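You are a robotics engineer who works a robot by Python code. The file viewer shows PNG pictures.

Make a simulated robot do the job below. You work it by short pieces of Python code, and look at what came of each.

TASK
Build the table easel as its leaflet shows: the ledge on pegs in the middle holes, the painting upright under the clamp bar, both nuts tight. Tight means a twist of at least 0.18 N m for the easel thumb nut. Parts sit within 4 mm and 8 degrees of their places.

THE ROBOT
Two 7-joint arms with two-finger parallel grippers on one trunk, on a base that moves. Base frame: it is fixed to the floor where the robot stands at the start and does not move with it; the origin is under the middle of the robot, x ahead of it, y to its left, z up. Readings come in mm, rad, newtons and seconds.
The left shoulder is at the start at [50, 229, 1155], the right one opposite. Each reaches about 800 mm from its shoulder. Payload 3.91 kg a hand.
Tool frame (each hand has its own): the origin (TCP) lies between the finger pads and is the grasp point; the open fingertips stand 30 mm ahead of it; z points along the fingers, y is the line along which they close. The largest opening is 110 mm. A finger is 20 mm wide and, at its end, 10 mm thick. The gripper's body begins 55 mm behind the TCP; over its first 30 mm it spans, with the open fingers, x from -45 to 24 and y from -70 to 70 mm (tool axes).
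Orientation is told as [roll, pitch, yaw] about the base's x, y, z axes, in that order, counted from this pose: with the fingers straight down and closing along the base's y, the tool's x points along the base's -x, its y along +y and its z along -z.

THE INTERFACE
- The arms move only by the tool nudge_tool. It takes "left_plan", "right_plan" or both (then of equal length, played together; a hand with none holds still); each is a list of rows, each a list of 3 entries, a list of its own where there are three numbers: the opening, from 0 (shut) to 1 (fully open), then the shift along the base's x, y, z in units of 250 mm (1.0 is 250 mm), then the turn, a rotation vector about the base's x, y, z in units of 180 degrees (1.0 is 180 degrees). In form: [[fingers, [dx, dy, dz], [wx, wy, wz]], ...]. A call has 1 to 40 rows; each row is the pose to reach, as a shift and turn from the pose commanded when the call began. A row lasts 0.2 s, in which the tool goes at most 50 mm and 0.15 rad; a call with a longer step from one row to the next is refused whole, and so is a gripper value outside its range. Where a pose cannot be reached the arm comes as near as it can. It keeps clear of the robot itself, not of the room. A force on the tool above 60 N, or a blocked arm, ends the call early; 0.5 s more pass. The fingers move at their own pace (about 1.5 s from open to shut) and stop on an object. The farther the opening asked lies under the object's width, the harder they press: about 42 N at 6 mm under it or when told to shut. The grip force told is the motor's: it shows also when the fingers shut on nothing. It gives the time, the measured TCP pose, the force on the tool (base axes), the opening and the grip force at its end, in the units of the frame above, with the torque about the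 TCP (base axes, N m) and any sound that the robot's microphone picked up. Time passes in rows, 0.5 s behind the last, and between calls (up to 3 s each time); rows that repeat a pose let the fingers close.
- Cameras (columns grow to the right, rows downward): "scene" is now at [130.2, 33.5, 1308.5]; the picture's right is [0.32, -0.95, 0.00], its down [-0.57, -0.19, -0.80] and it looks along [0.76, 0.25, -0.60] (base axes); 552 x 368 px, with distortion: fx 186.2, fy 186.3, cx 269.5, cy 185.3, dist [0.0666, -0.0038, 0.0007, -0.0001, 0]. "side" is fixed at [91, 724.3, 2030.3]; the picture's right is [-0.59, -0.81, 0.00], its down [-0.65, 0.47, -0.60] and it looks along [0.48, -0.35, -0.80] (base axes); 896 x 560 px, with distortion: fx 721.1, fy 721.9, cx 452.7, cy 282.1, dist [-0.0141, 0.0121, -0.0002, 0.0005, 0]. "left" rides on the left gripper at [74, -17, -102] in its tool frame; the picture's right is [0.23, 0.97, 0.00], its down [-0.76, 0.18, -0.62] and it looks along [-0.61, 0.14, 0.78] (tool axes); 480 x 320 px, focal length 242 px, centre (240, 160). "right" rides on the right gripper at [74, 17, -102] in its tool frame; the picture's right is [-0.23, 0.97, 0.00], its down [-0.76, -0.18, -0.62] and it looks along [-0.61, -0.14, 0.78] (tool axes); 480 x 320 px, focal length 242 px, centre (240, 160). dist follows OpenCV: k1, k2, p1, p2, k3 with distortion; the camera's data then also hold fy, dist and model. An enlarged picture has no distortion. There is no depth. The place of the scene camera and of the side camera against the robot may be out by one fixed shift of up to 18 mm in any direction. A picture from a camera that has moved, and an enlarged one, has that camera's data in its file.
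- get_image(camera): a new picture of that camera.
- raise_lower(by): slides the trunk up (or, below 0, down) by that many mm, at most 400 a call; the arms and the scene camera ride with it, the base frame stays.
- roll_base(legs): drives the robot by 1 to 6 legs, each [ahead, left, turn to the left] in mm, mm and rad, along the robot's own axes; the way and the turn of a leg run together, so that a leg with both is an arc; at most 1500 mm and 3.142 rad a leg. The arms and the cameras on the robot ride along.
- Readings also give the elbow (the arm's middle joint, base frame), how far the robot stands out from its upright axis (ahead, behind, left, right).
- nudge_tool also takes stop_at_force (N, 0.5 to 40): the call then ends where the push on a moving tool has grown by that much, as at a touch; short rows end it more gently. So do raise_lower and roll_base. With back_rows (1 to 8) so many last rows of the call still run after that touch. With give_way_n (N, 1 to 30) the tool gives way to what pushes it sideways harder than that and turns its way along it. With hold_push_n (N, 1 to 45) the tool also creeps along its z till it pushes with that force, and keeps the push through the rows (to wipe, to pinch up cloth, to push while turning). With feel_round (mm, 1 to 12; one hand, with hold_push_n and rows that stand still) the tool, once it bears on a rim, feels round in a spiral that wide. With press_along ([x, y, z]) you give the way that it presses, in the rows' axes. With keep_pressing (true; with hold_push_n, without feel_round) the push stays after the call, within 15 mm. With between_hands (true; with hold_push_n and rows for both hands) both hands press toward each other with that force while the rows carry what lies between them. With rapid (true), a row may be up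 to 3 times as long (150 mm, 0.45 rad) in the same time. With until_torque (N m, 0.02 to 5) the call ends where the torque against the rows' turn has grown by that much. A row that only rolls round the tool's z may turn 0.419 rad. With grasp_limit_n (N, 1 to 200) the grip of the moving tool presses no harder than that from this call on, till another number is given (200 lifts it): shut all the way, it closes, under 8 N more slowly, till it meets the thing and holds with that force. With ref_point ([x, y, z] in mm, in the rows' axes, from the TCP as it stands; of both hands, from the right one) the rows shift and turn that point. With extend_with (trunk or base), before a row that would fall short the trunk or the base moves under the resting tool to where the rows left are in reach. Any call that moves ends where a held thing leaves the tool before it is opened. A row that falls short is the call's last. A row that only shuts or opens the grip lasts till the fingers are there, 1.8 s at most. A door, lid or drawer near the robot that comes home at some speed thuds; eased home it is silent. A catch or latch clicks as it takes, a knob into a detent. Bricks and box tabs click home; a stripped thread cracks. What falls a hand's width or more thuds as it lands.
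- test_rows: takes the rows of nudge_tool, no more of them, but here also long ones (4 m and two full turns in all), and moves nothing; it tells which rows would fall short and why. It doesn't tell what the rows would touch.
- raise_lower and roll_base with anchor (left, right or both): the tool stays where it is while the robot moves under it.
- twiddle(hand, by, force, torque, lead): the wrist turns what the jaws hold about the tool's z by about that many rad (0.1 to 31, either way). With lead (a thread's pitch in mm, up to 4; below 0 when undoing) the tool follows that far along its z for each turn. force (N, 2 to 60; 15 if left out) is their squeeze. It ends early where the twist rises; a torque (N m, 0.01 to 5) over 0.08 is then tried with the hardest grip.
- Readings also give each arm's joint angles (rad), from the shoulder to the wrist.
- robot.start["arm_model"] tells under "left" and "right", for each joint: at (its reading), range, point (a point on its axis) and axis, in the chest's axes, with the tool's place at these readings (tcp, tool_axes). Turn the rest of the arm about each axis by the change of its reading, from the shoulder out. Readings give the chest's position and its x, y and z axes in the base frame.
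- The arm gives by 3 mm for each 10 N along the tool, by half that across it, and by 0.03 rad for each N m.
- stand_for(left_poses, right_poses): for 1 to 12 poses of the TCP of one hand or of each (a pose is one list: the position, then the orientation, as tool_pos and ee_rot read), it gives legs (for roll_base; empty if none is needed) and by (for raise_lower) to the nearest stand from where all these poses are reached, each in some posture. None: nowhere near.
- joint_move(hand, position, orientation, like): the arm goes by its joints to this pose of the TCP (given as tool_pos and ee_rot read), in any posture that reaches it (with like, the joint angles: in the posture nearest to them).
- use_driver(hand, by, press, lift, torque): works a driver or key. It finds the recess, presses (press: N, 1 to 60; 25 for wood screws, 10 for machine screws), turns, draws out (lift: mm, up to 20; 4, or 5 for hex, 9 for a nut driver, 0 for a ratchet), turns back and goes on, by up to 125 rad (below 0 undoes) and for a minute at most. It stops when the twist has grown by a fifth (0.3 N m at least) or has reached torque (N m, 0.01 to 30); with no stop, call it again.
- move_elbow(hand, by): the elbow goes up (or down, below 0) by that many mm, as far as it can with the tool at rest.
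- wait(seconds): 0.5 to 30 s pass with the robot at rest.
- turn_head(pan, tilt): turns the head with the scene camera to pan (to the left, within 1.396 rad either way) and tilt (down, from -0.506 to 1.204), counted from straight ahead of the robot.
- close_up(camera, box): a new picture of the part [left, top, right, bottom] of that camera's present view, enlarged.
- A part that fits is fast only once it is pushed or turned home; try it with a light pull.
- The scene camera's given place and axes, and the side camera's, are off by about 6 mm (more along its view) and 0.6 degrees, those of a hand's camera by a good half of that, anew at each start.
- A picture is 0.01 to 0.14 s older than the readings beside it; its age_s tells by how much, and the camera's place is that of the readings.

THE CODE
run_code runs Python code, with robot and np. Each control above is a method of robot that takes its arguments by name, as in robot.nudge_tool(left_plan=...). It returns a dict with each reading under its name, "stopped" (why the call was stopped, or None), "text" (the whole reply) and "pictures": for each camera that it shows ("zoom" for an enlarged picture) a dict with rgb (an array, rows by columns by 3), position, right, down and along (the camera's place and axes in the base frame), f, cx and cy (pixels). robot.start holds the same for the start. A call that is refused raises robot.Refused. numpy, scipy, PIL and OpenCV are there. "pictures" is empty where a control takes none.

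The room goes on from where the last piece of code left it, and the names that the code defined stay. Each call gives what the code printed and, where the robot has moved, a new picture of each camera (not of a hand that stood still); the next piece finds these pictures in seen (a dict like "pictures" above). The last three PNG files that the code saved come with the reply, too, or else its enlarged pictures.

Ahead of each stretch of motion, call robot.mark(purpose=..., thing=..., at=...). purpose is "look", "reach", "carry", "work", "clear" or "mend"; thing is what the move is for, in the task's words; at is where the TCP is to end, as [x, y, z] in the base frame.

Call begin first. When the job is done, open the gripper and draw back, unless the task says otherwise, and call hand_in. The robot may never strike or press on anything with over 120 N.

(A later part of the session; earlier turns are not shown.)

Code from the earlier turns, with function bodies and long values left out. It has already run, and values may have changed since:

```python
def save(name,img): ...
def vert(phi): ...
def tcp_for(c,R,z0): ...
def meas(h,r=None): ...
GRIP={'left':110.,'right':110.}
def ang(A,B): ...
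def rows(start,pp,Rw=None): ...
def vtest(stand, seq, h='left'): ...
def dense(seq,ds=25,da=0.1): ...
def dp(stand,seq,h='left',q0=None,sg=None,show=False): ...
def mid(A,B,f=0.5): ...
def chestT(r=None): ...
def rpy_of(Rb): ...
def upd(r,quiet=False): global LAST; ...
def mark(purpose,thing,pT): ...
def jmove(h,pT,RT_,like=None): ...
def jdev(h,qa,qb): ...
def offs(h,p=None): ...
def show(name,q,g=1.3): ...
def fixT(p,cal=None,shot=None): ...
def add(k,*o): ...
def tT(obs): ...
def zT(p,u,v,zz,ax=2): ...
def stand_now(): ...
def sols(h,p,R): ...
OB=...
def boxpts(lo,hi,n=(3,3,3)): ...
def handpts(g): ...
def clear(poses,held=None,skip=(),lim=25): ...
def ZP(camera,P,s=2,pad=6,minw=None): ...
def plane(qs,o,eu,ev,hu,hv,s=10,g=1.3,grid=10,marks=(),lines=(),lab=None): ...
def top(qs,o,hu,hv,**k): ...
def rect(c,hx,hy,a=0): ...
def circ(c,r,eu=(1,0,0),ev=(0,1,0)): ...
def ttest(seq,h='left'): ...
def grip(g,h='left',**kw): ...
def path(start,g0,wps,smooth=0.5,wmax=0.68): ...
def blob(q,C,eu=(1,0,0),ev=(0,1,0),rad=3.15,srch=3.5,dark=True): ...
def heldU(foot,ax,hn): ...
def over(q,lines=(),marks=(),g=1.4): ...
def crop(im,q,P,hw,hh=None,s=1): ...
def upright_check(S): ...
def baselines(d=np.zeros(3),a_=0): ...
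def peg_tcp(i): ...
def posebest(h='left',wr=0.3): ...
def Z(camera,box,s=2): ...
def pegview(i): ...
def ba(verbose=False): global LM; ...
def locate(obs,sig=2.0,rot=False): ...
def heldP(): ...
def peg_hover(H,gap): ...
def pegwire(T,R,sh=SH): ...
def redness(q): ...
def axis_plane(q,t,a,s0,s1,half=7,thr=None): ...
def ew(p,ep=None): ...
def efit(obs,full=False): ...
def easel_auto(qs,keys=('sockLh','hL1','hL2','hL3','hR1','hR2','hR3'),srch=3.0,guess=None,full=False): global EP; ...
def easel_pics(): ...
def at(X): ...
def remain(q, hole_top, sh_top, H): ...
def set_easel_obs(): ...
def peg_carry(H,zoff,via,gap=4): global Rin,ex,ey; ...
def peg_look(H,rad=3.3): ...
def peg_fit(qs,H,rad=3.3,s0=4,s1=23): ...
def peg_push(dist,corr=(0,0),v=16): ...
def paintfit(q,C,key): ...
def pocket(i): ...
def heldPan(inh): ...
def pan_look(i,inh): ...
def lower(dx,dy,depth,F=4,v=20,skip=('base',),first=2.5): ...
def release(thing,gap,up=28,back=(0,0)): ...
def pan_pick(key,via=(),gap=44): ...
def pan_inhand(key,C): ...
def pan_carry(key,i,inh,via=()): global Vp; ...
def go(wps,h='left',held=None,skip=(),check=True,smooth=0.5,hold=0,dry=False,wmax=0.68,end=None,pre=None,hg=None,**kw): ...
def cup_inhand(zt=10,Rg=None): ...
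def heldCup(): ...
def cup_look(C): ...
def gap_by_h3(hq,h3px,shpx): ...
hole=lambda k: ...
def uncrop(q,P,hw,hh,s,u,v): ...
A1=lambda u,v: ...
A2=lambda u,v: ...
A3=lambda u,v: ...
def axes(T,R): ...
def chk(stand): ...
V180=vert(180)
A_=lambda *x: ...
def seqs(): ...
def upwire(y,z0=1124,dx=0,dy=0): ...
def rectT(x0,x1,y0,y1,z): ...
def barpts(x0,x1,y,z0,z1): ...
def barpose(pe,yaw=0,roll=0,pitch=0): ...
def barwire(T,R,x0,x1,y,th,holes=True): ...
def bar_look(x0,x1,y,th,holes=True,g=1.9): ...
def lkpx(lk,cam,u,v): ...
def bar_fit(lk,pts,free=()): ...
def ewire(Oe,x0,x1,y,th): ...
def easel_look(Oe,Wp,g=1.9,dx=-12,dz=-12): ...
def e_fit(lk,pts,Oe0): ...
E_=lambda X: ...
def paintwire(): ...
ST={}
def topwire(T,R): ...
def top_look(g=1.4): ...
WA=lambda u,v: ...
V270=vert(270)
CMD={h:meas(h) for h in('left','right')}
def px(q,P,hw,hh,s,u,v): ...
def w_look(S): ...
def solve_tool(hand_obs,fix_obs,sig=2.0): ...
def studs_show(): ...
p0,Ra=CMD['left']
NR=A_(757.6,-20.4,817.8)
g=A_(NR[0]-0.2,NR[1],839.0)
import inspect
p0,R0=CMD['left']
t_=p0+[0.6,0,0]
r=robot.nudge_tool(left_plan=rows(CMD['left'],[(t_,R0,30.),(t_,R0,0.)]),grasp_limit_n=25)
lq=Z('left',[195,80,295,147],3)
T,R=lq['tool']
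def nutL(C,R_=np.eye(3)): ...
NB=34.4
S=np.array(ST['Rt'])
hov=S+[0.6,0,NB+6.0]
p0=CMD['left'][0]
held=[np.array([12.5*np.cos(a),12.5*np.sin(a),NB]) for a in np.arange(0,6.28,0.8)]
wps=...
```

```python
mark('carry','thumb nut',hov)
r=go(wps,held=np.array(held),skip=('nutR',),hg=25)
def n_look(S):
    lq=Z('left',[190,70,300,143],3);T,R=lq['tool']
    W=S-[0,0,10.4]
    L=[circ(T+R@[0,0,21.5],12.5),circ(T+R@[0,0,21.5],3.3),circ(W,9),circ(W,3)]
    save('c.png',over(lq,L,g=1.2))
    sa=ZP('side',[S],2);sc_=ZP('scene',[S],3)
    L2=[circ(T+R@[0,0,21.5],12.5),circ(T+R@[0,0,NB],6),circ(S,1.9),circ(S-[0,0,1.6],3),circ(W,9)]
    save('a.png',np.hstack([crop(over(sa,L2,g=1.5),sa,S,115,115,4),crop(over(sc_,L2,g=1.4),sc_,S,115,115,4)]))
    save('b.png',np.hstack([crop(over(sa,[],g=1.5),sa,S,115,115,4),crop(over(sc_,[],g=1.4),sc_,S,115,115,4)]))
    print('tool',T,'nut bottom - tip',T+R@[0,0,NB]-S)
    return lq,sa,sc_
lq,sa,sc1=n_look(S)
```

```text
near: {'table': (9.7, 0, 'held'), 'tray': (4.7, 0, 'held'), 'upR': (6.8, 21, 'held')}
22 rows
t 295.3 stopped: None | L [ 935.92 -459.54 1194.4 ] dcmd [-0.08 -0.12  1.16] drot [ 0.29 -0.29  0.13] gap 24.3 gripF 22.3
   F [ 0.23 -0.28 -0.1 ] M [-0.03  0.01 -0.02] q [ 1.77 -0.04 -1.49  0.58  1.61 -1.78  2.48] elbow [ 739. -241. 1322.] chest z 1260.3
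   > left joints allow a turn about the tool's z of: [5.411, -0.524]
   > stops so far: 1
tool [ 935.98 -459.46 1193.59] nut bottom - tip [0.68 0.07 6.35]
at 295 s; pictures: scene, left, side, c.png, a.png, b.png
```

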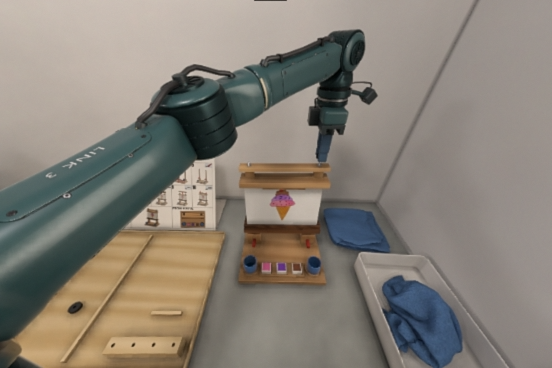

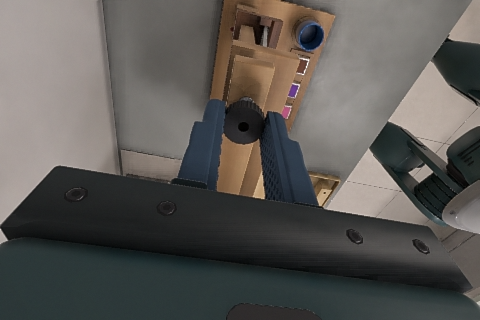

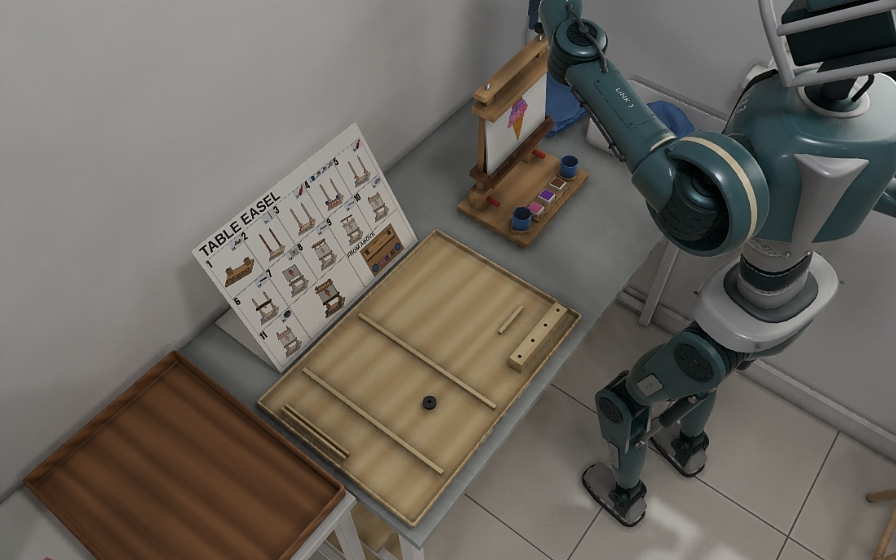

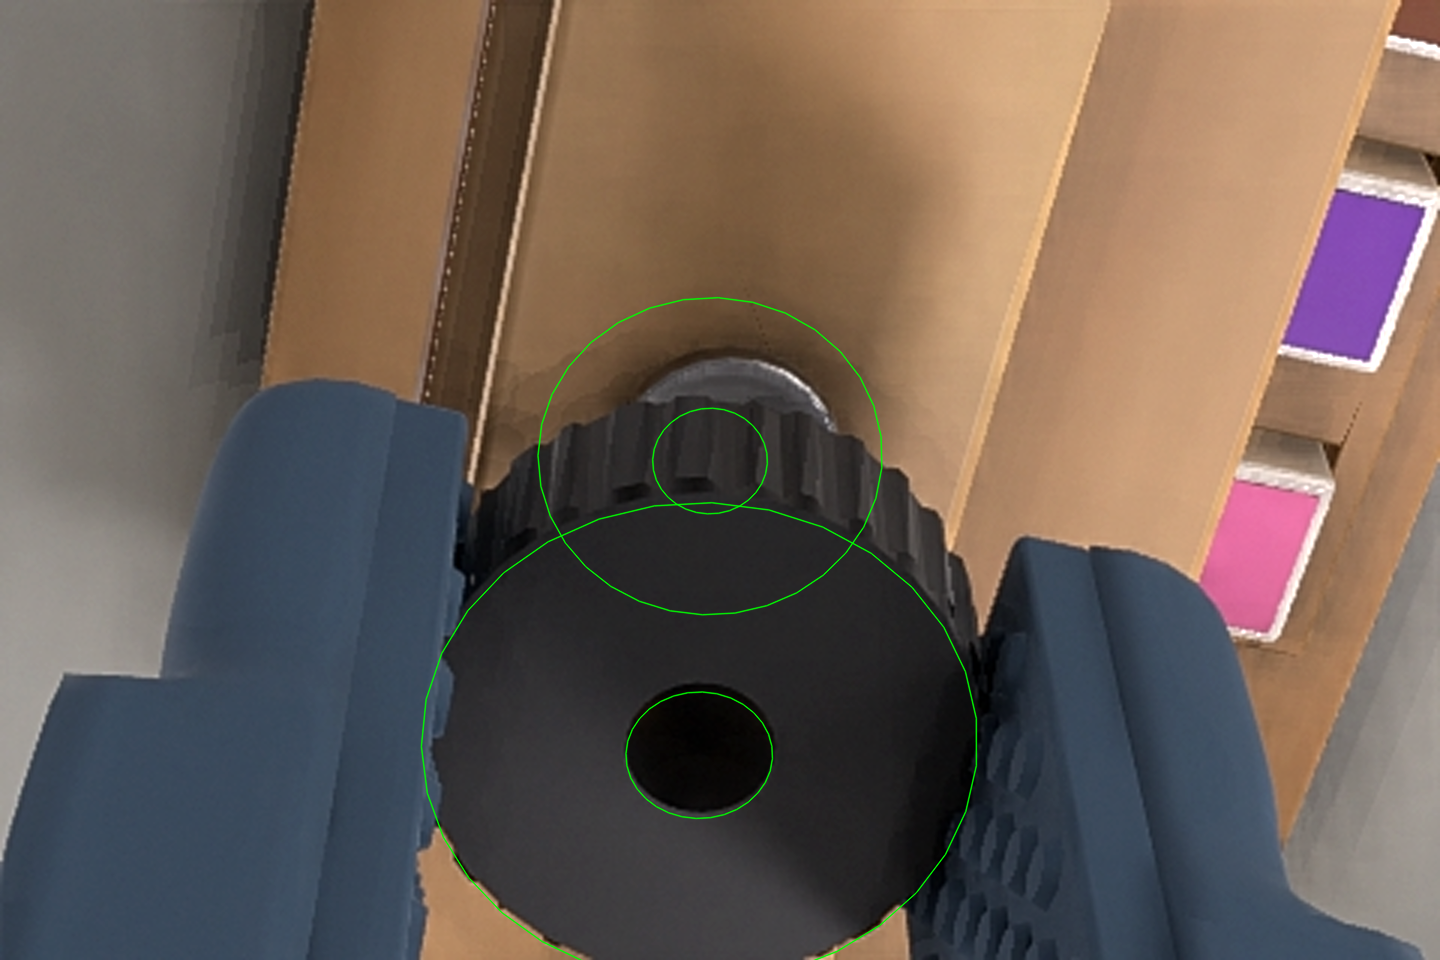

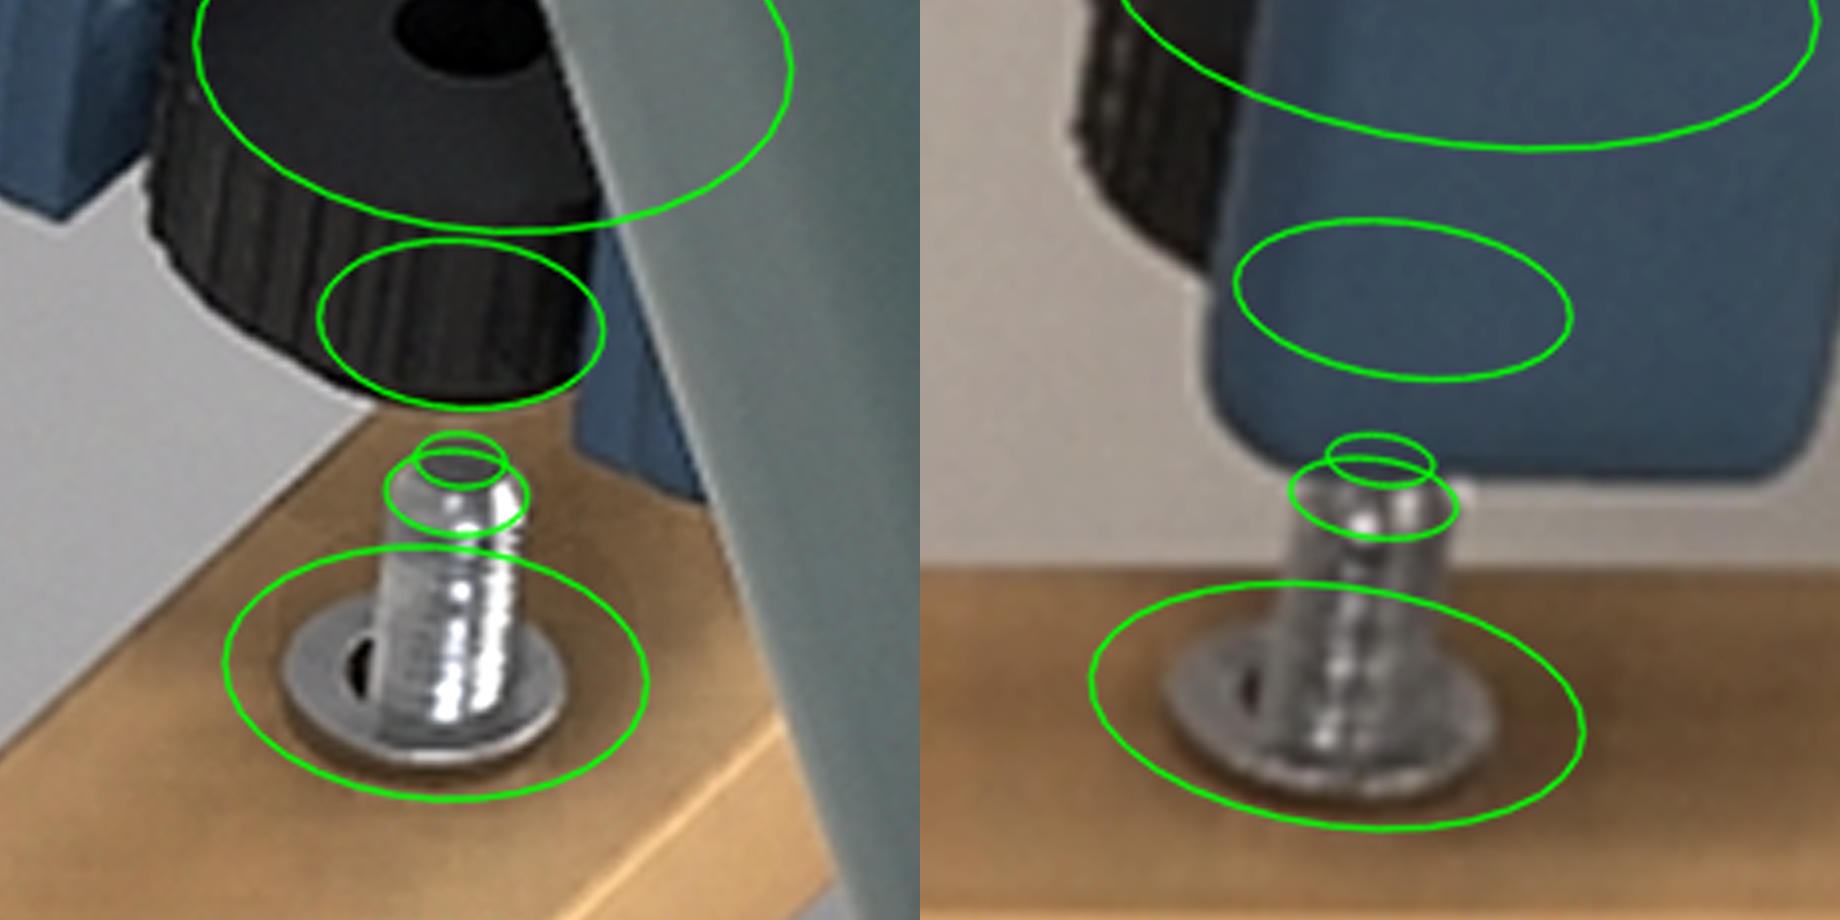

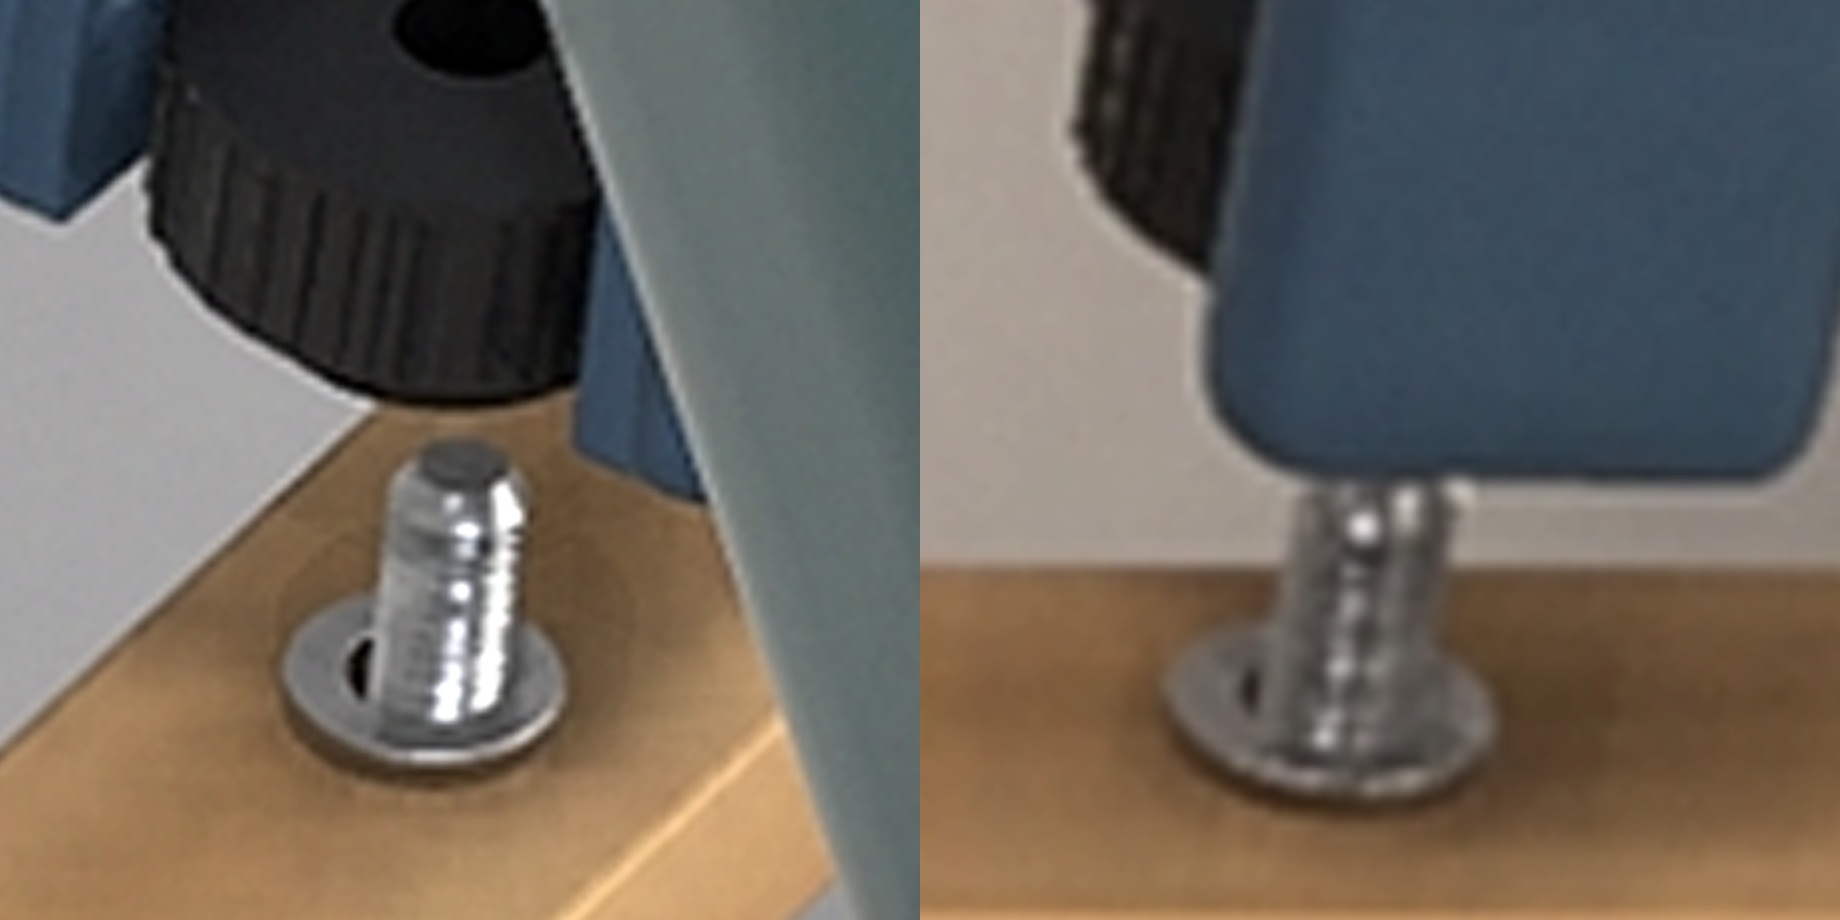

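```python
T,R=lq['tool']
def nut_lines(T,R):
    c=lambda z,r: np.array([T+R@[0.3+r*np.cos(a),r*np.sin(a),z] for a in np.linspace(0,2*np.pi,49)])
    f=lambda y: np.array([T+R@[x,y,z] for x,z in((-10,10),(-10,30),(10,30),(10,10))])
    return [c(21.5,12.5),c(21.5,3.3),c(30.5,12.5),f(12.15),f(-12.15),f(22.15),f(-22.15)]
L2=nut_lines(T,R)+[circ(S,1.9),circ(S-[0,0,1.6],3),circ(S-[0,0,10.4],6)]
Pc=S+[0,0,10]
save('a.png',crop(over(sa,L2,g=1.8),sa,Pc,160,160,4))
save('b.png',crop(over(sc1,L2,g=1.6),sc1,Pc,160,160,4))
save('c.png',over(lq,[circ(S-[0,0,10.4],6),circ(S-[0,0,10.4],3)],g=1.2)[250:600,500:950].repeat(3,0).repeat(3,1))
```

```text
at 295 s; pictures: a.png, b.png, c.png
```

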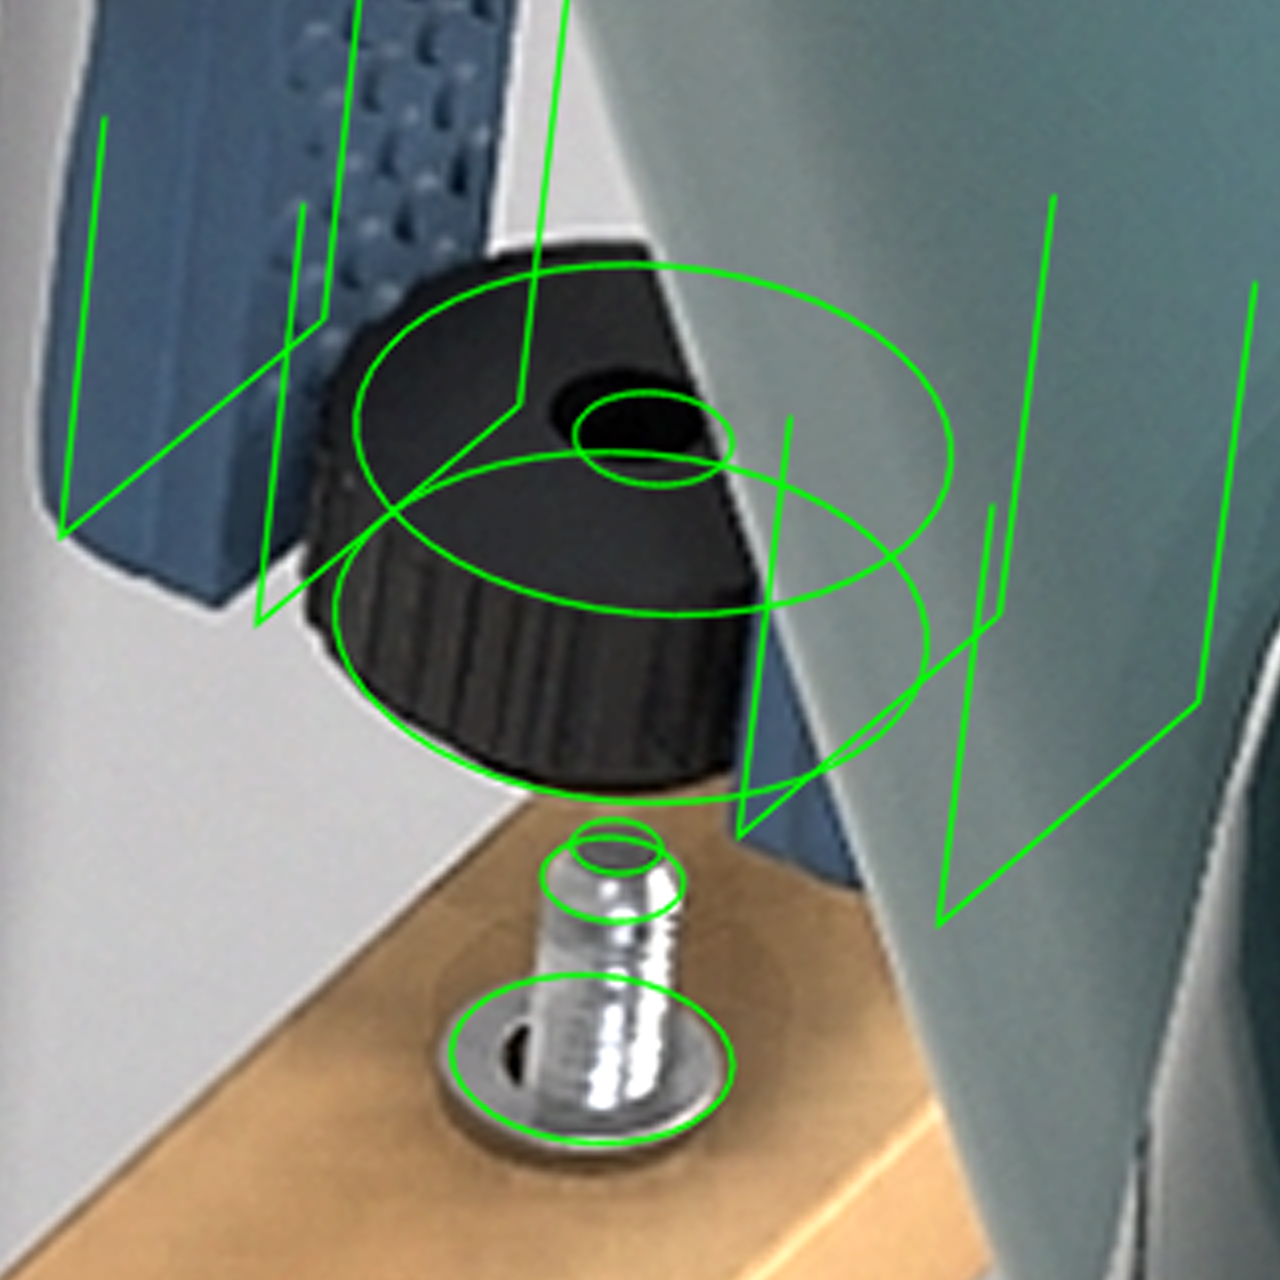

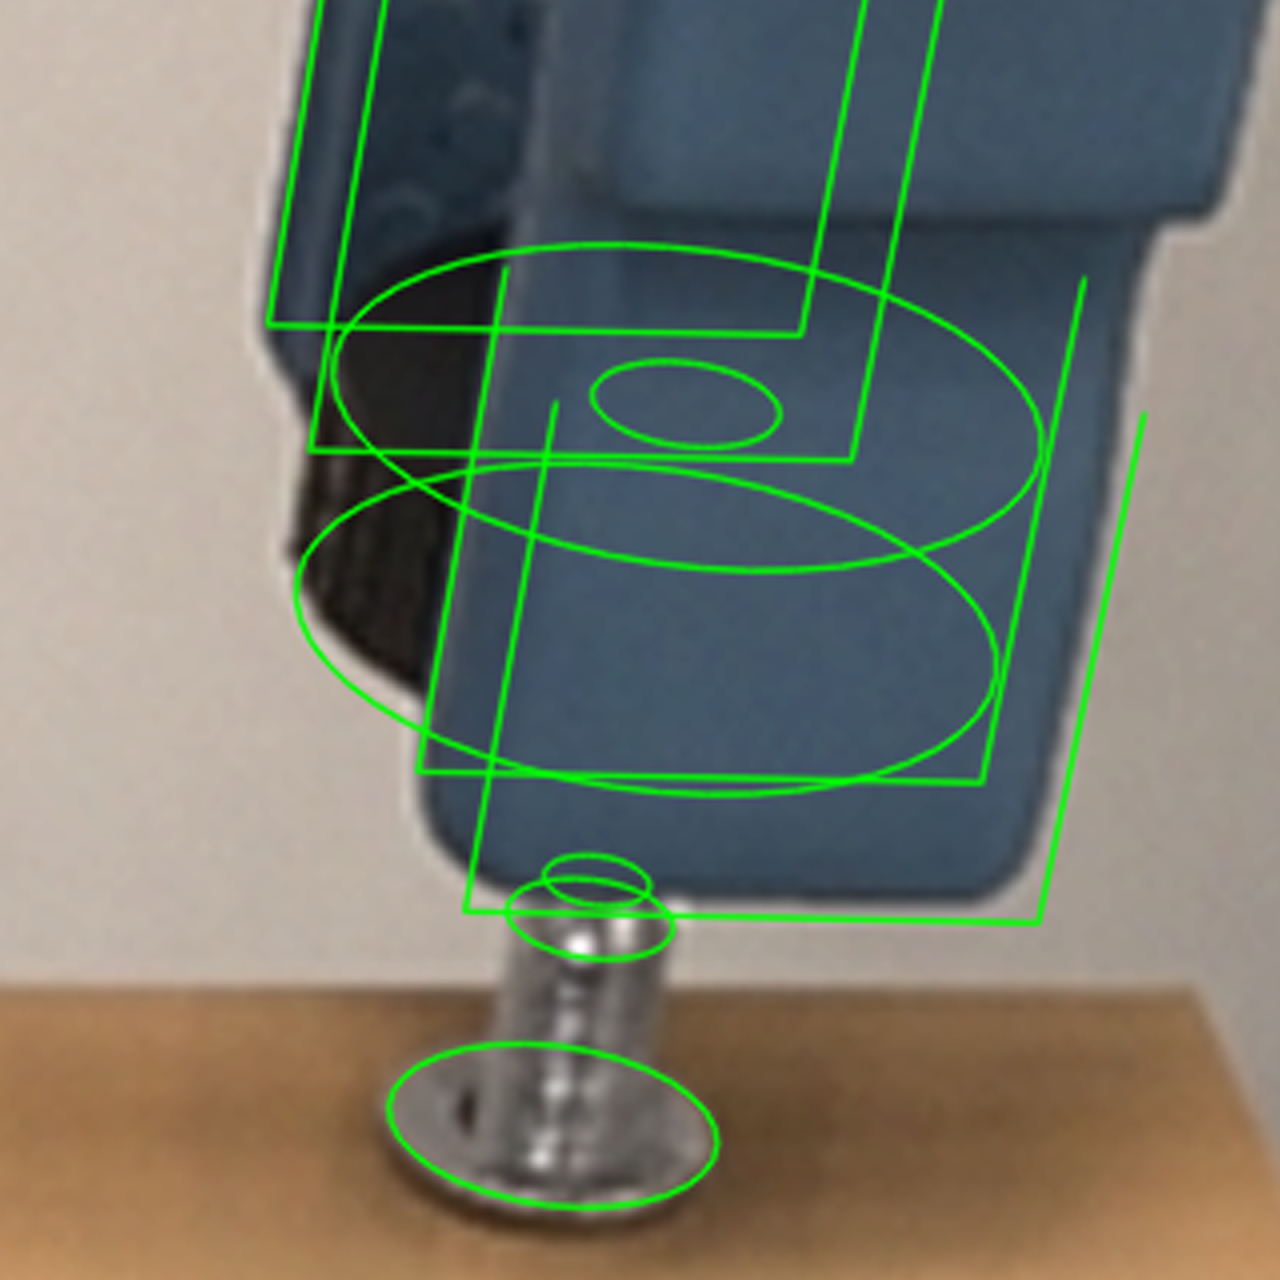

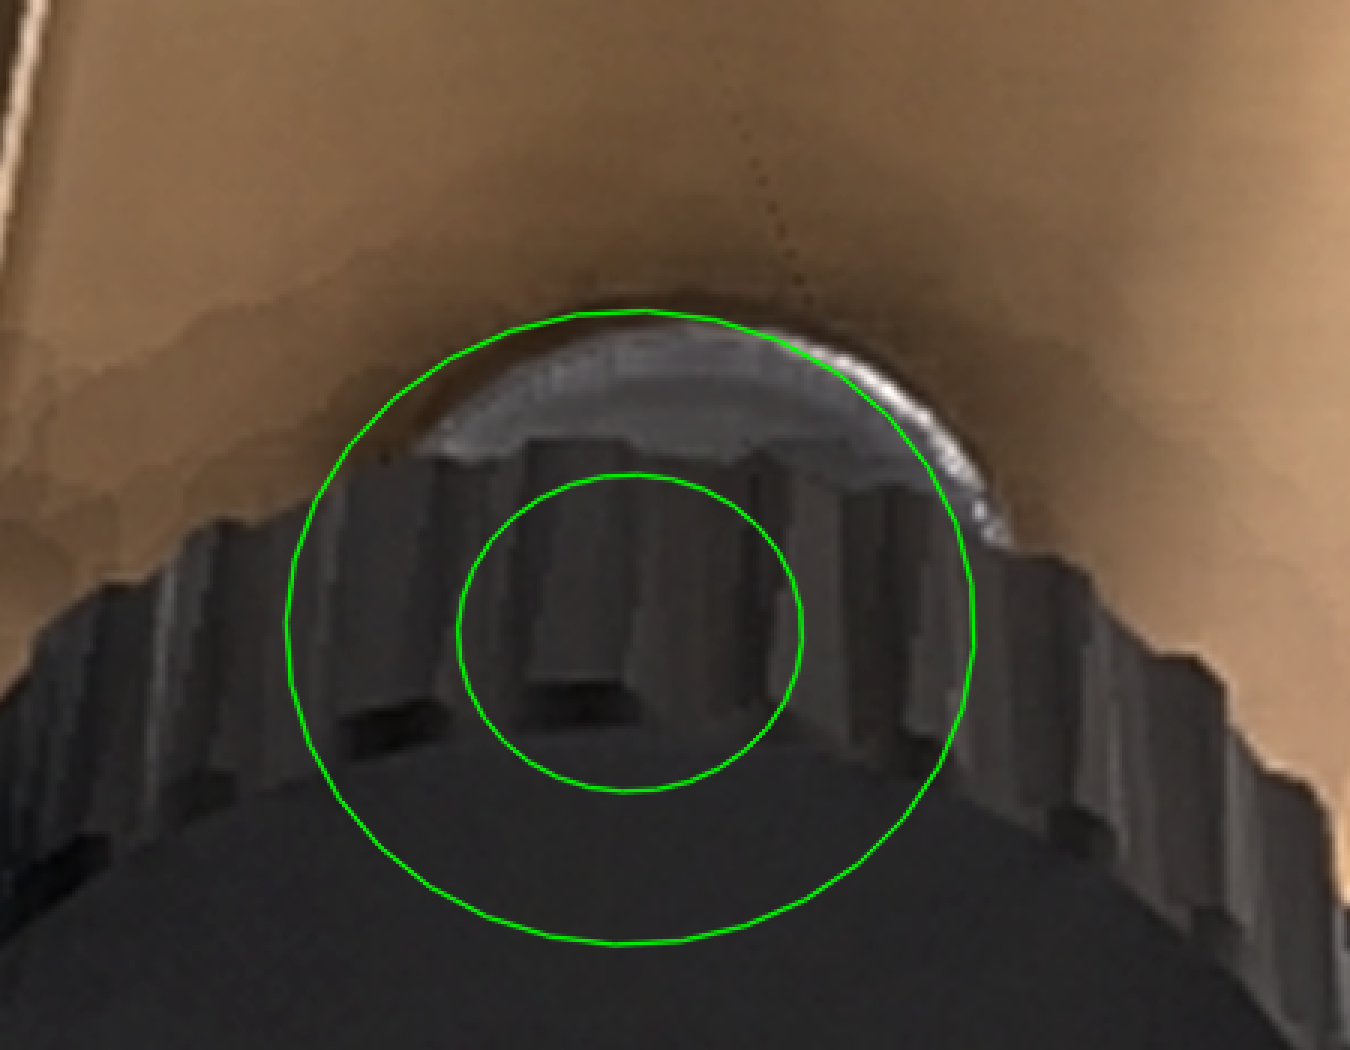

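```python
p0,Rn=CMD['left'];c_=np.array([-1.5,0.2,0])
mark('carry','thumb nut',p0+c_-[0,0,8.5])
r=go([(p0+c_-[0,0,4],Rn,None,14),(p0+c_-[0,0,12],Rn,None,9)],smooth=0.2,check=False,skip=tuple(OB),stop_at_force=2.5)
def n_look(S,dz=10):
    lq=Z('left',[190,70,300,143],3);T,R=lq['tool']
    W=S-[0,0,10.4]
    save('c.png',over(lq,[circ(T+R@[0.3,0,21.5],12.5),circ(T+R@[0.3,0,21.5],3.3)],g=1.2))
    sa=ZP('side',[S],2);sc_=ZP('scene',[S],3)
    L2=nut_lines(T,R)[:3]+[circ(S,1.9),circ(W,6)]
    Pc=S+[0,0,dz]
    save('a.png',np.hstack([crop(over(sa,L2,g=1.7),sa,Pc,150,150,3),crop(over(sc_,L2,g=1.5),sc_,Pc,150,150,3)]))
    save('b.png',np.hstack([crop(over(sa,[],g=1.7),sa,Pc,150,150,3),crop(over(sc_,[],g=1.5),sc_,Pc,150,150,3)]))
    print('tool',T,'nut bottom - tip',T+R@[0,0,NB]-S)
    return lq,sa,sc_
lq,sa,sc1=n_look(S,3)
```

```text
7 rows
t 296.9 stopped: stopped in row 6 (left hand): the force on the tool changed by as much as was asked; the commanded pose now lies on the row's line, as far along as the tool got | L [ 933.14 -459.45 1186.9 ] dcmd [-1.37 -0.23 -0.01] drot [ 0.29 -0.29  0.13] gap 24.3 gripF 22.2
   F [-0.48  0.14 -0.4 ] M [-0.01  0.01  0.01] q [ 1.75 -0.01 -1.49  0.64  1.61 -1.77  2.52] elbow [ 743. -233. 1320.] chest z 1260.3
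   > left joints allow a turn about the tool's z of: [5.411, -0.524]
   > stops so far: 1
   > stopped in row 6 (left hand): the force on the tool changed by as much as was asked; the commanded pose now lies on the row's line, as far along as the tool got
tool [ 934.1  -459.29 1186.91] nut bottom - tip [-1.21  0.24 -0.33]
at 297 s; pictures: scene, left, side, c.png, a.png, b.png
```

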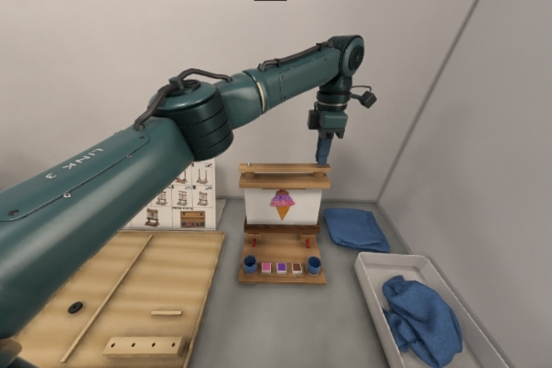

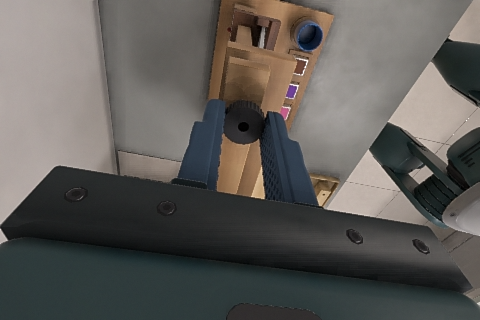

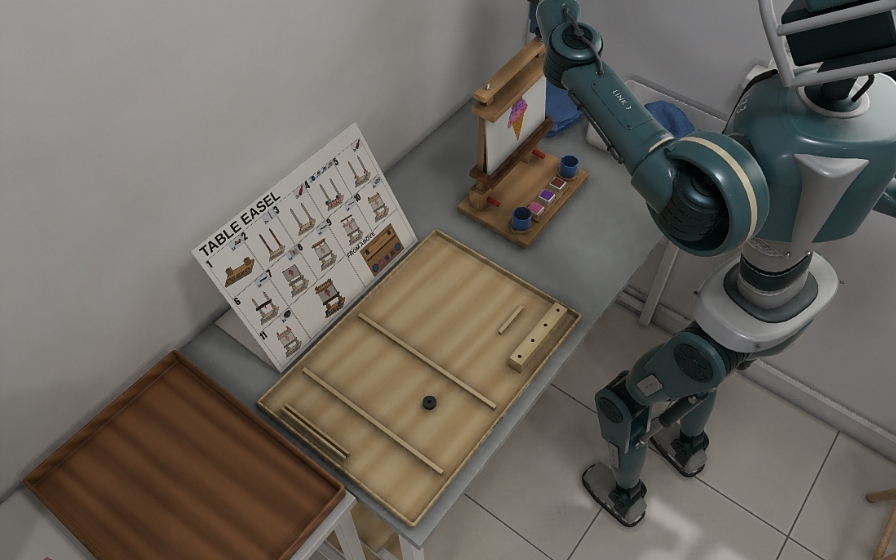

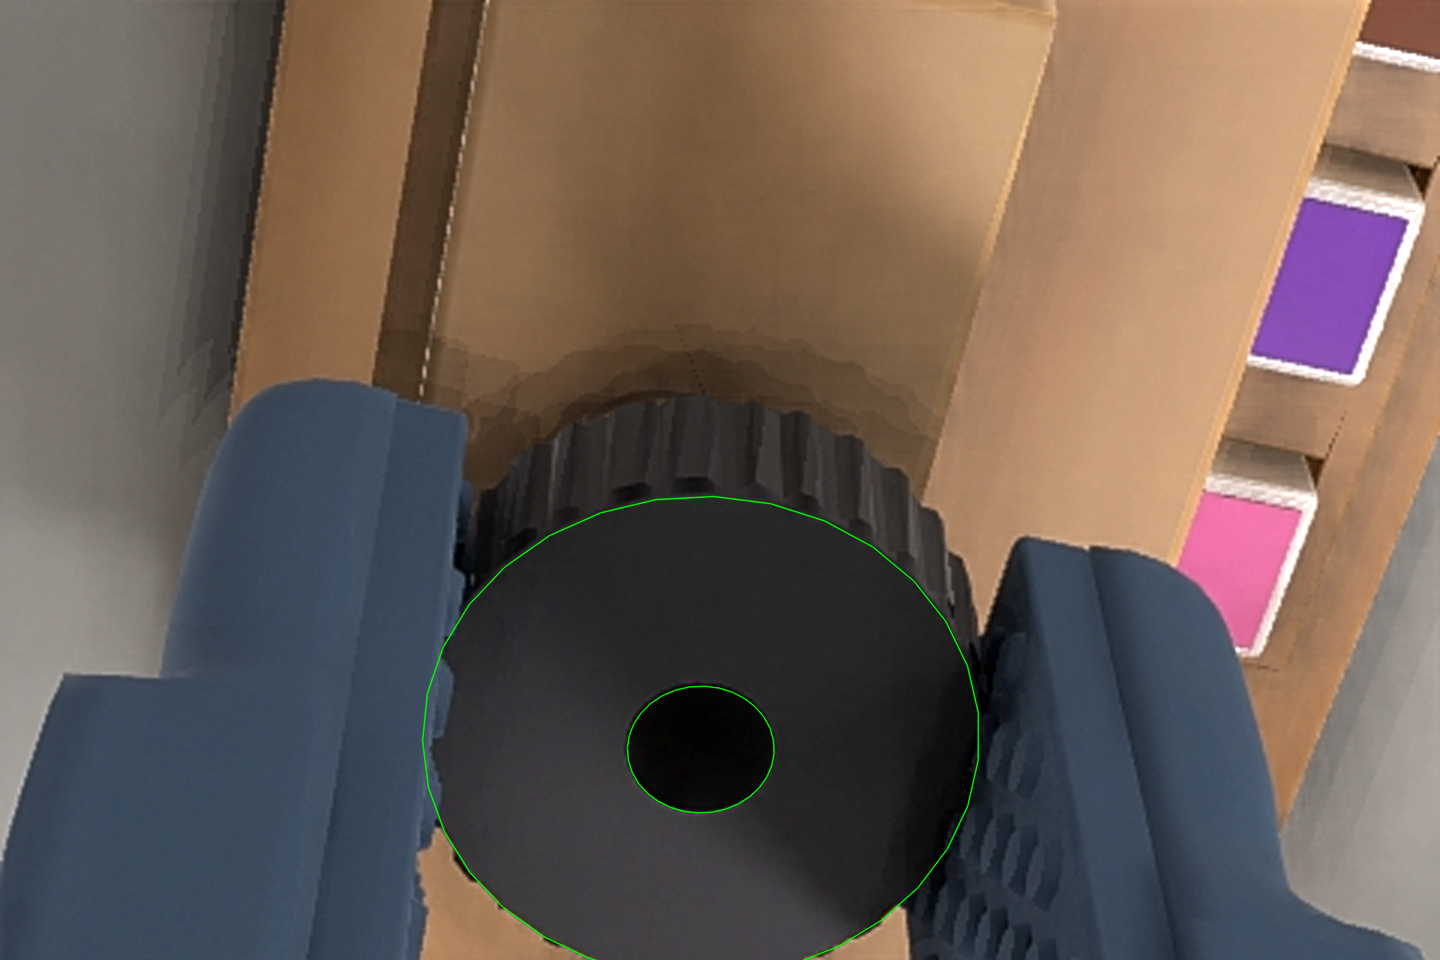

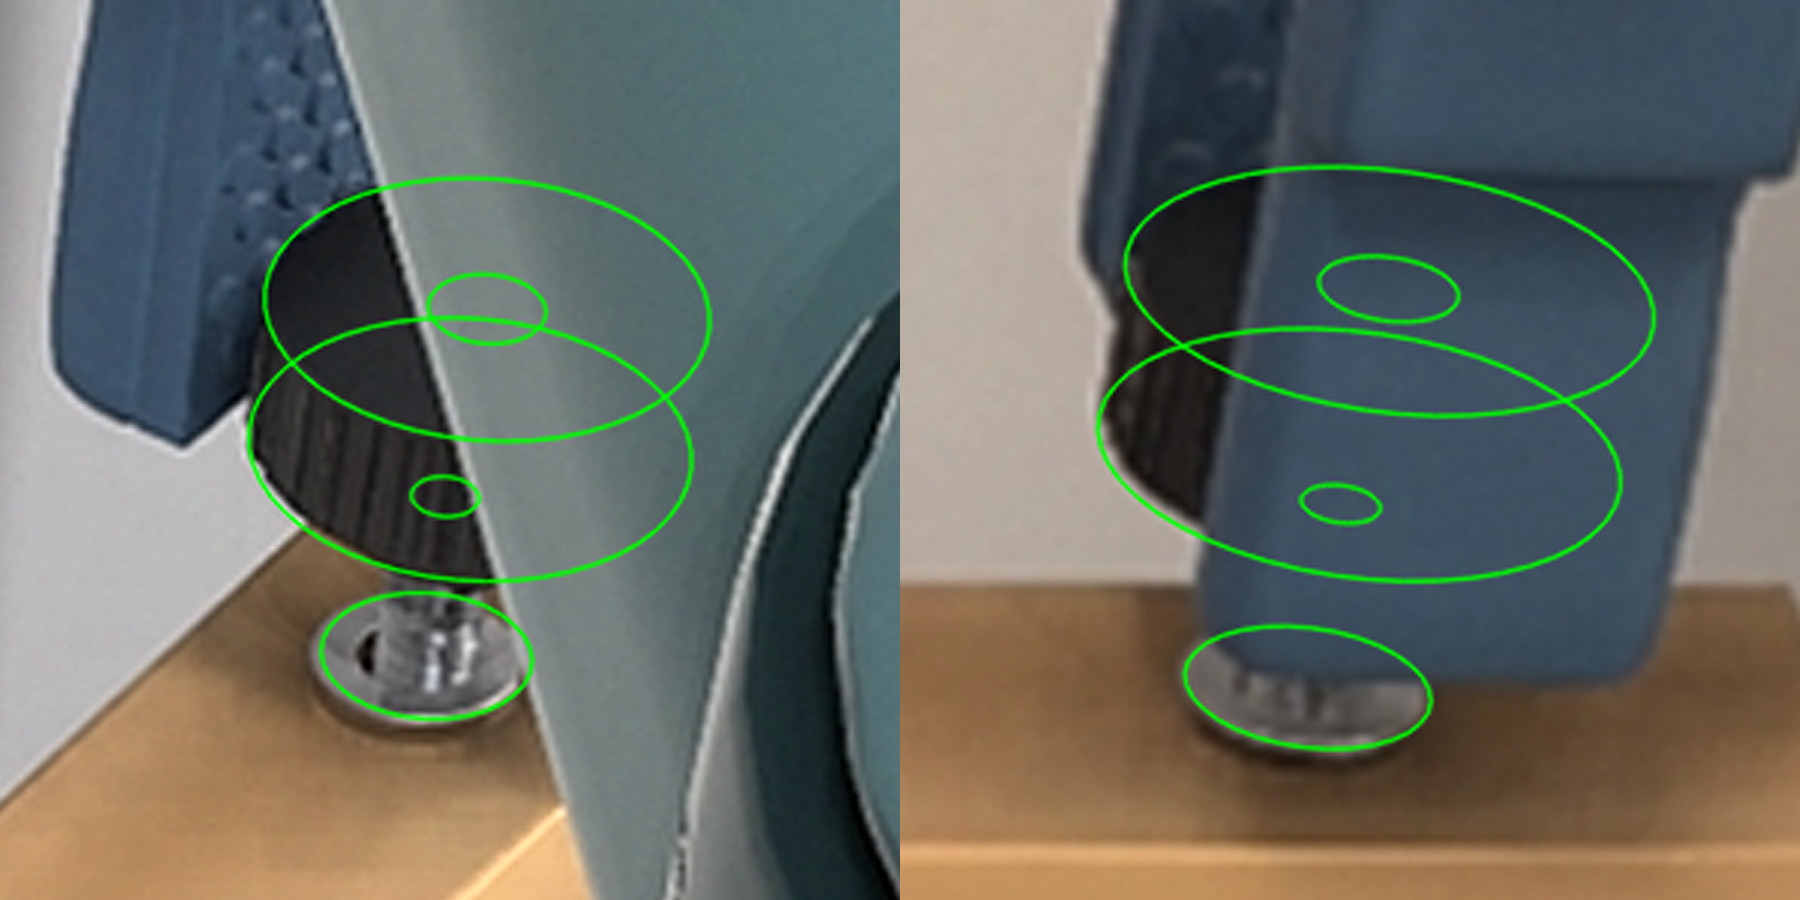

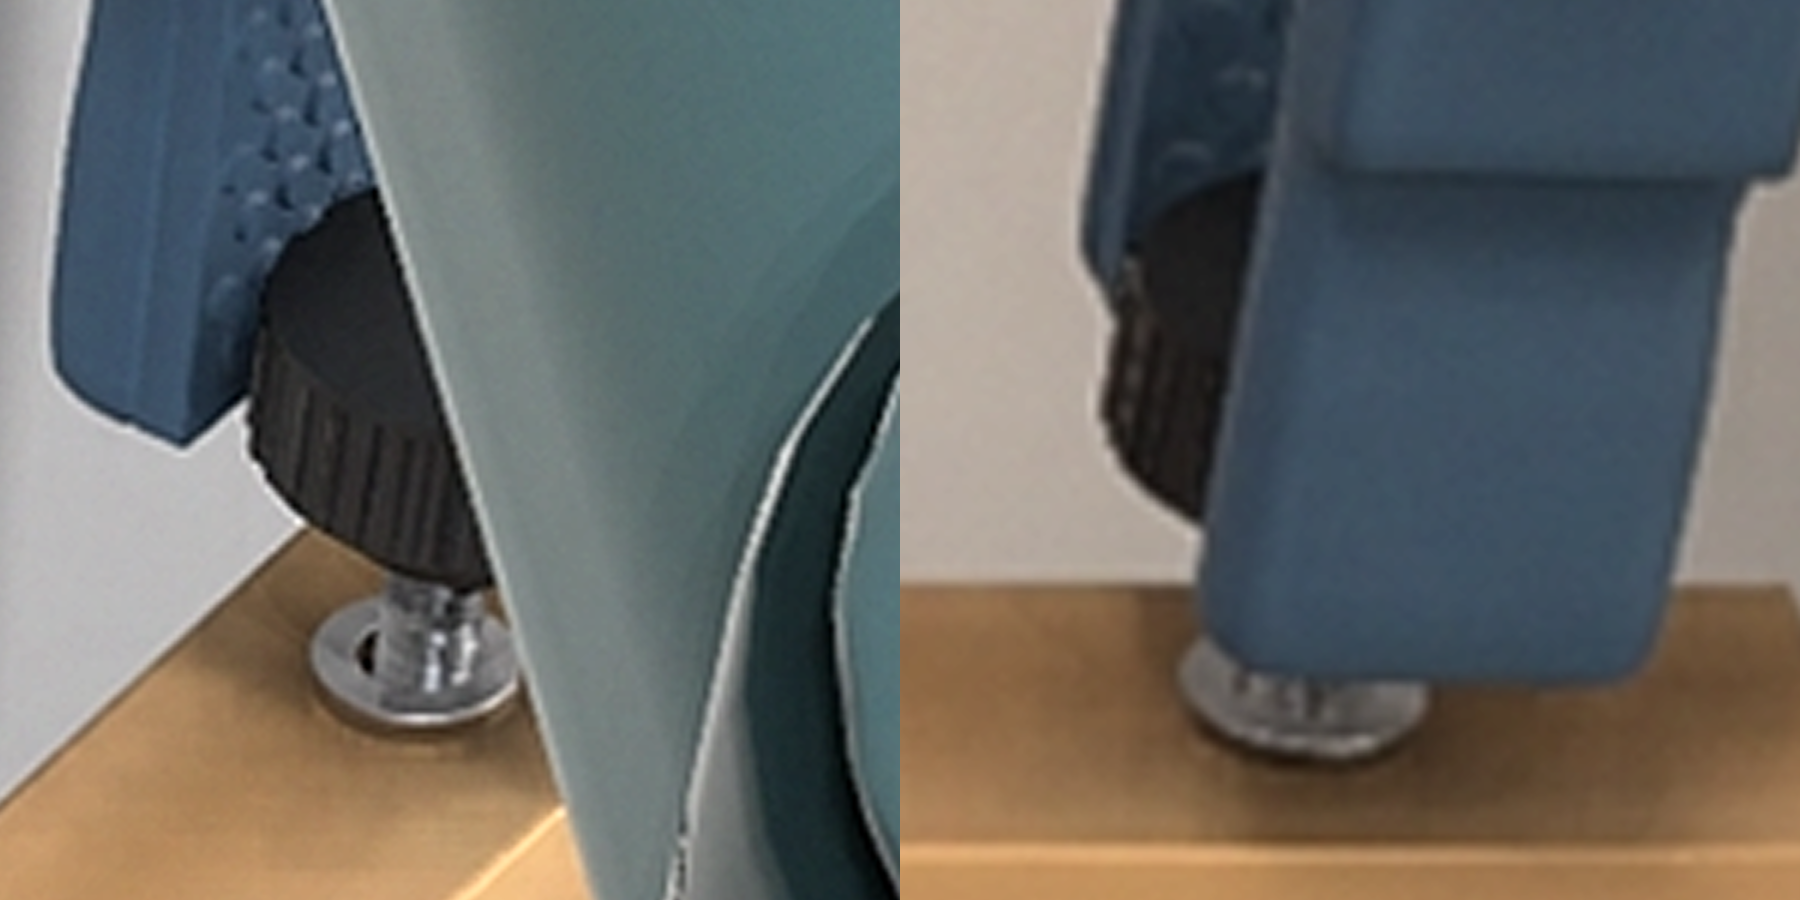

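```python
p0,Rn=CMD['left'];c_=np.array([0.9,0.1,0])
mark('carry','thumb nut',p0+c_-[0,0,1.5])
r=go([(p0+c_-[0,0,0.0],Rn,None,5),(p0+c_-[0,0,4],Rn,None,6)],smooth=0.1,check=False,skip=tuple(OB),stop_at_force=3)
lq,sa,sc1=n_look(S,3)
```

```text
5 rows
t 298.2 stopped: None | L [ 933.82 -459.96 1182.9 ] dcmd [-1.59 -0.84 -0.01] drot [ 0.29 -0.29  0.13] gap 24.3 gripF 22.8
   F [ 0.22 -1.    0.1 ] M [ 0.01 -0.01  0.02] q [ 1.75 -0.01 -1.49  0.64  1.61 -1.76  2.52] elbow [ 745. -233. 1315.] chest z 1260.3
   > left joints allow a turn about the tool's z of: [5.411, -0.524]
   > stops so far: 1
tool [ 934.93 -459.37 1182.91] nut bottom - tip [-0.37  0.15 -4.33]
at 298 s; pictures: scene, left, side, c.png, a.png, b.png
```

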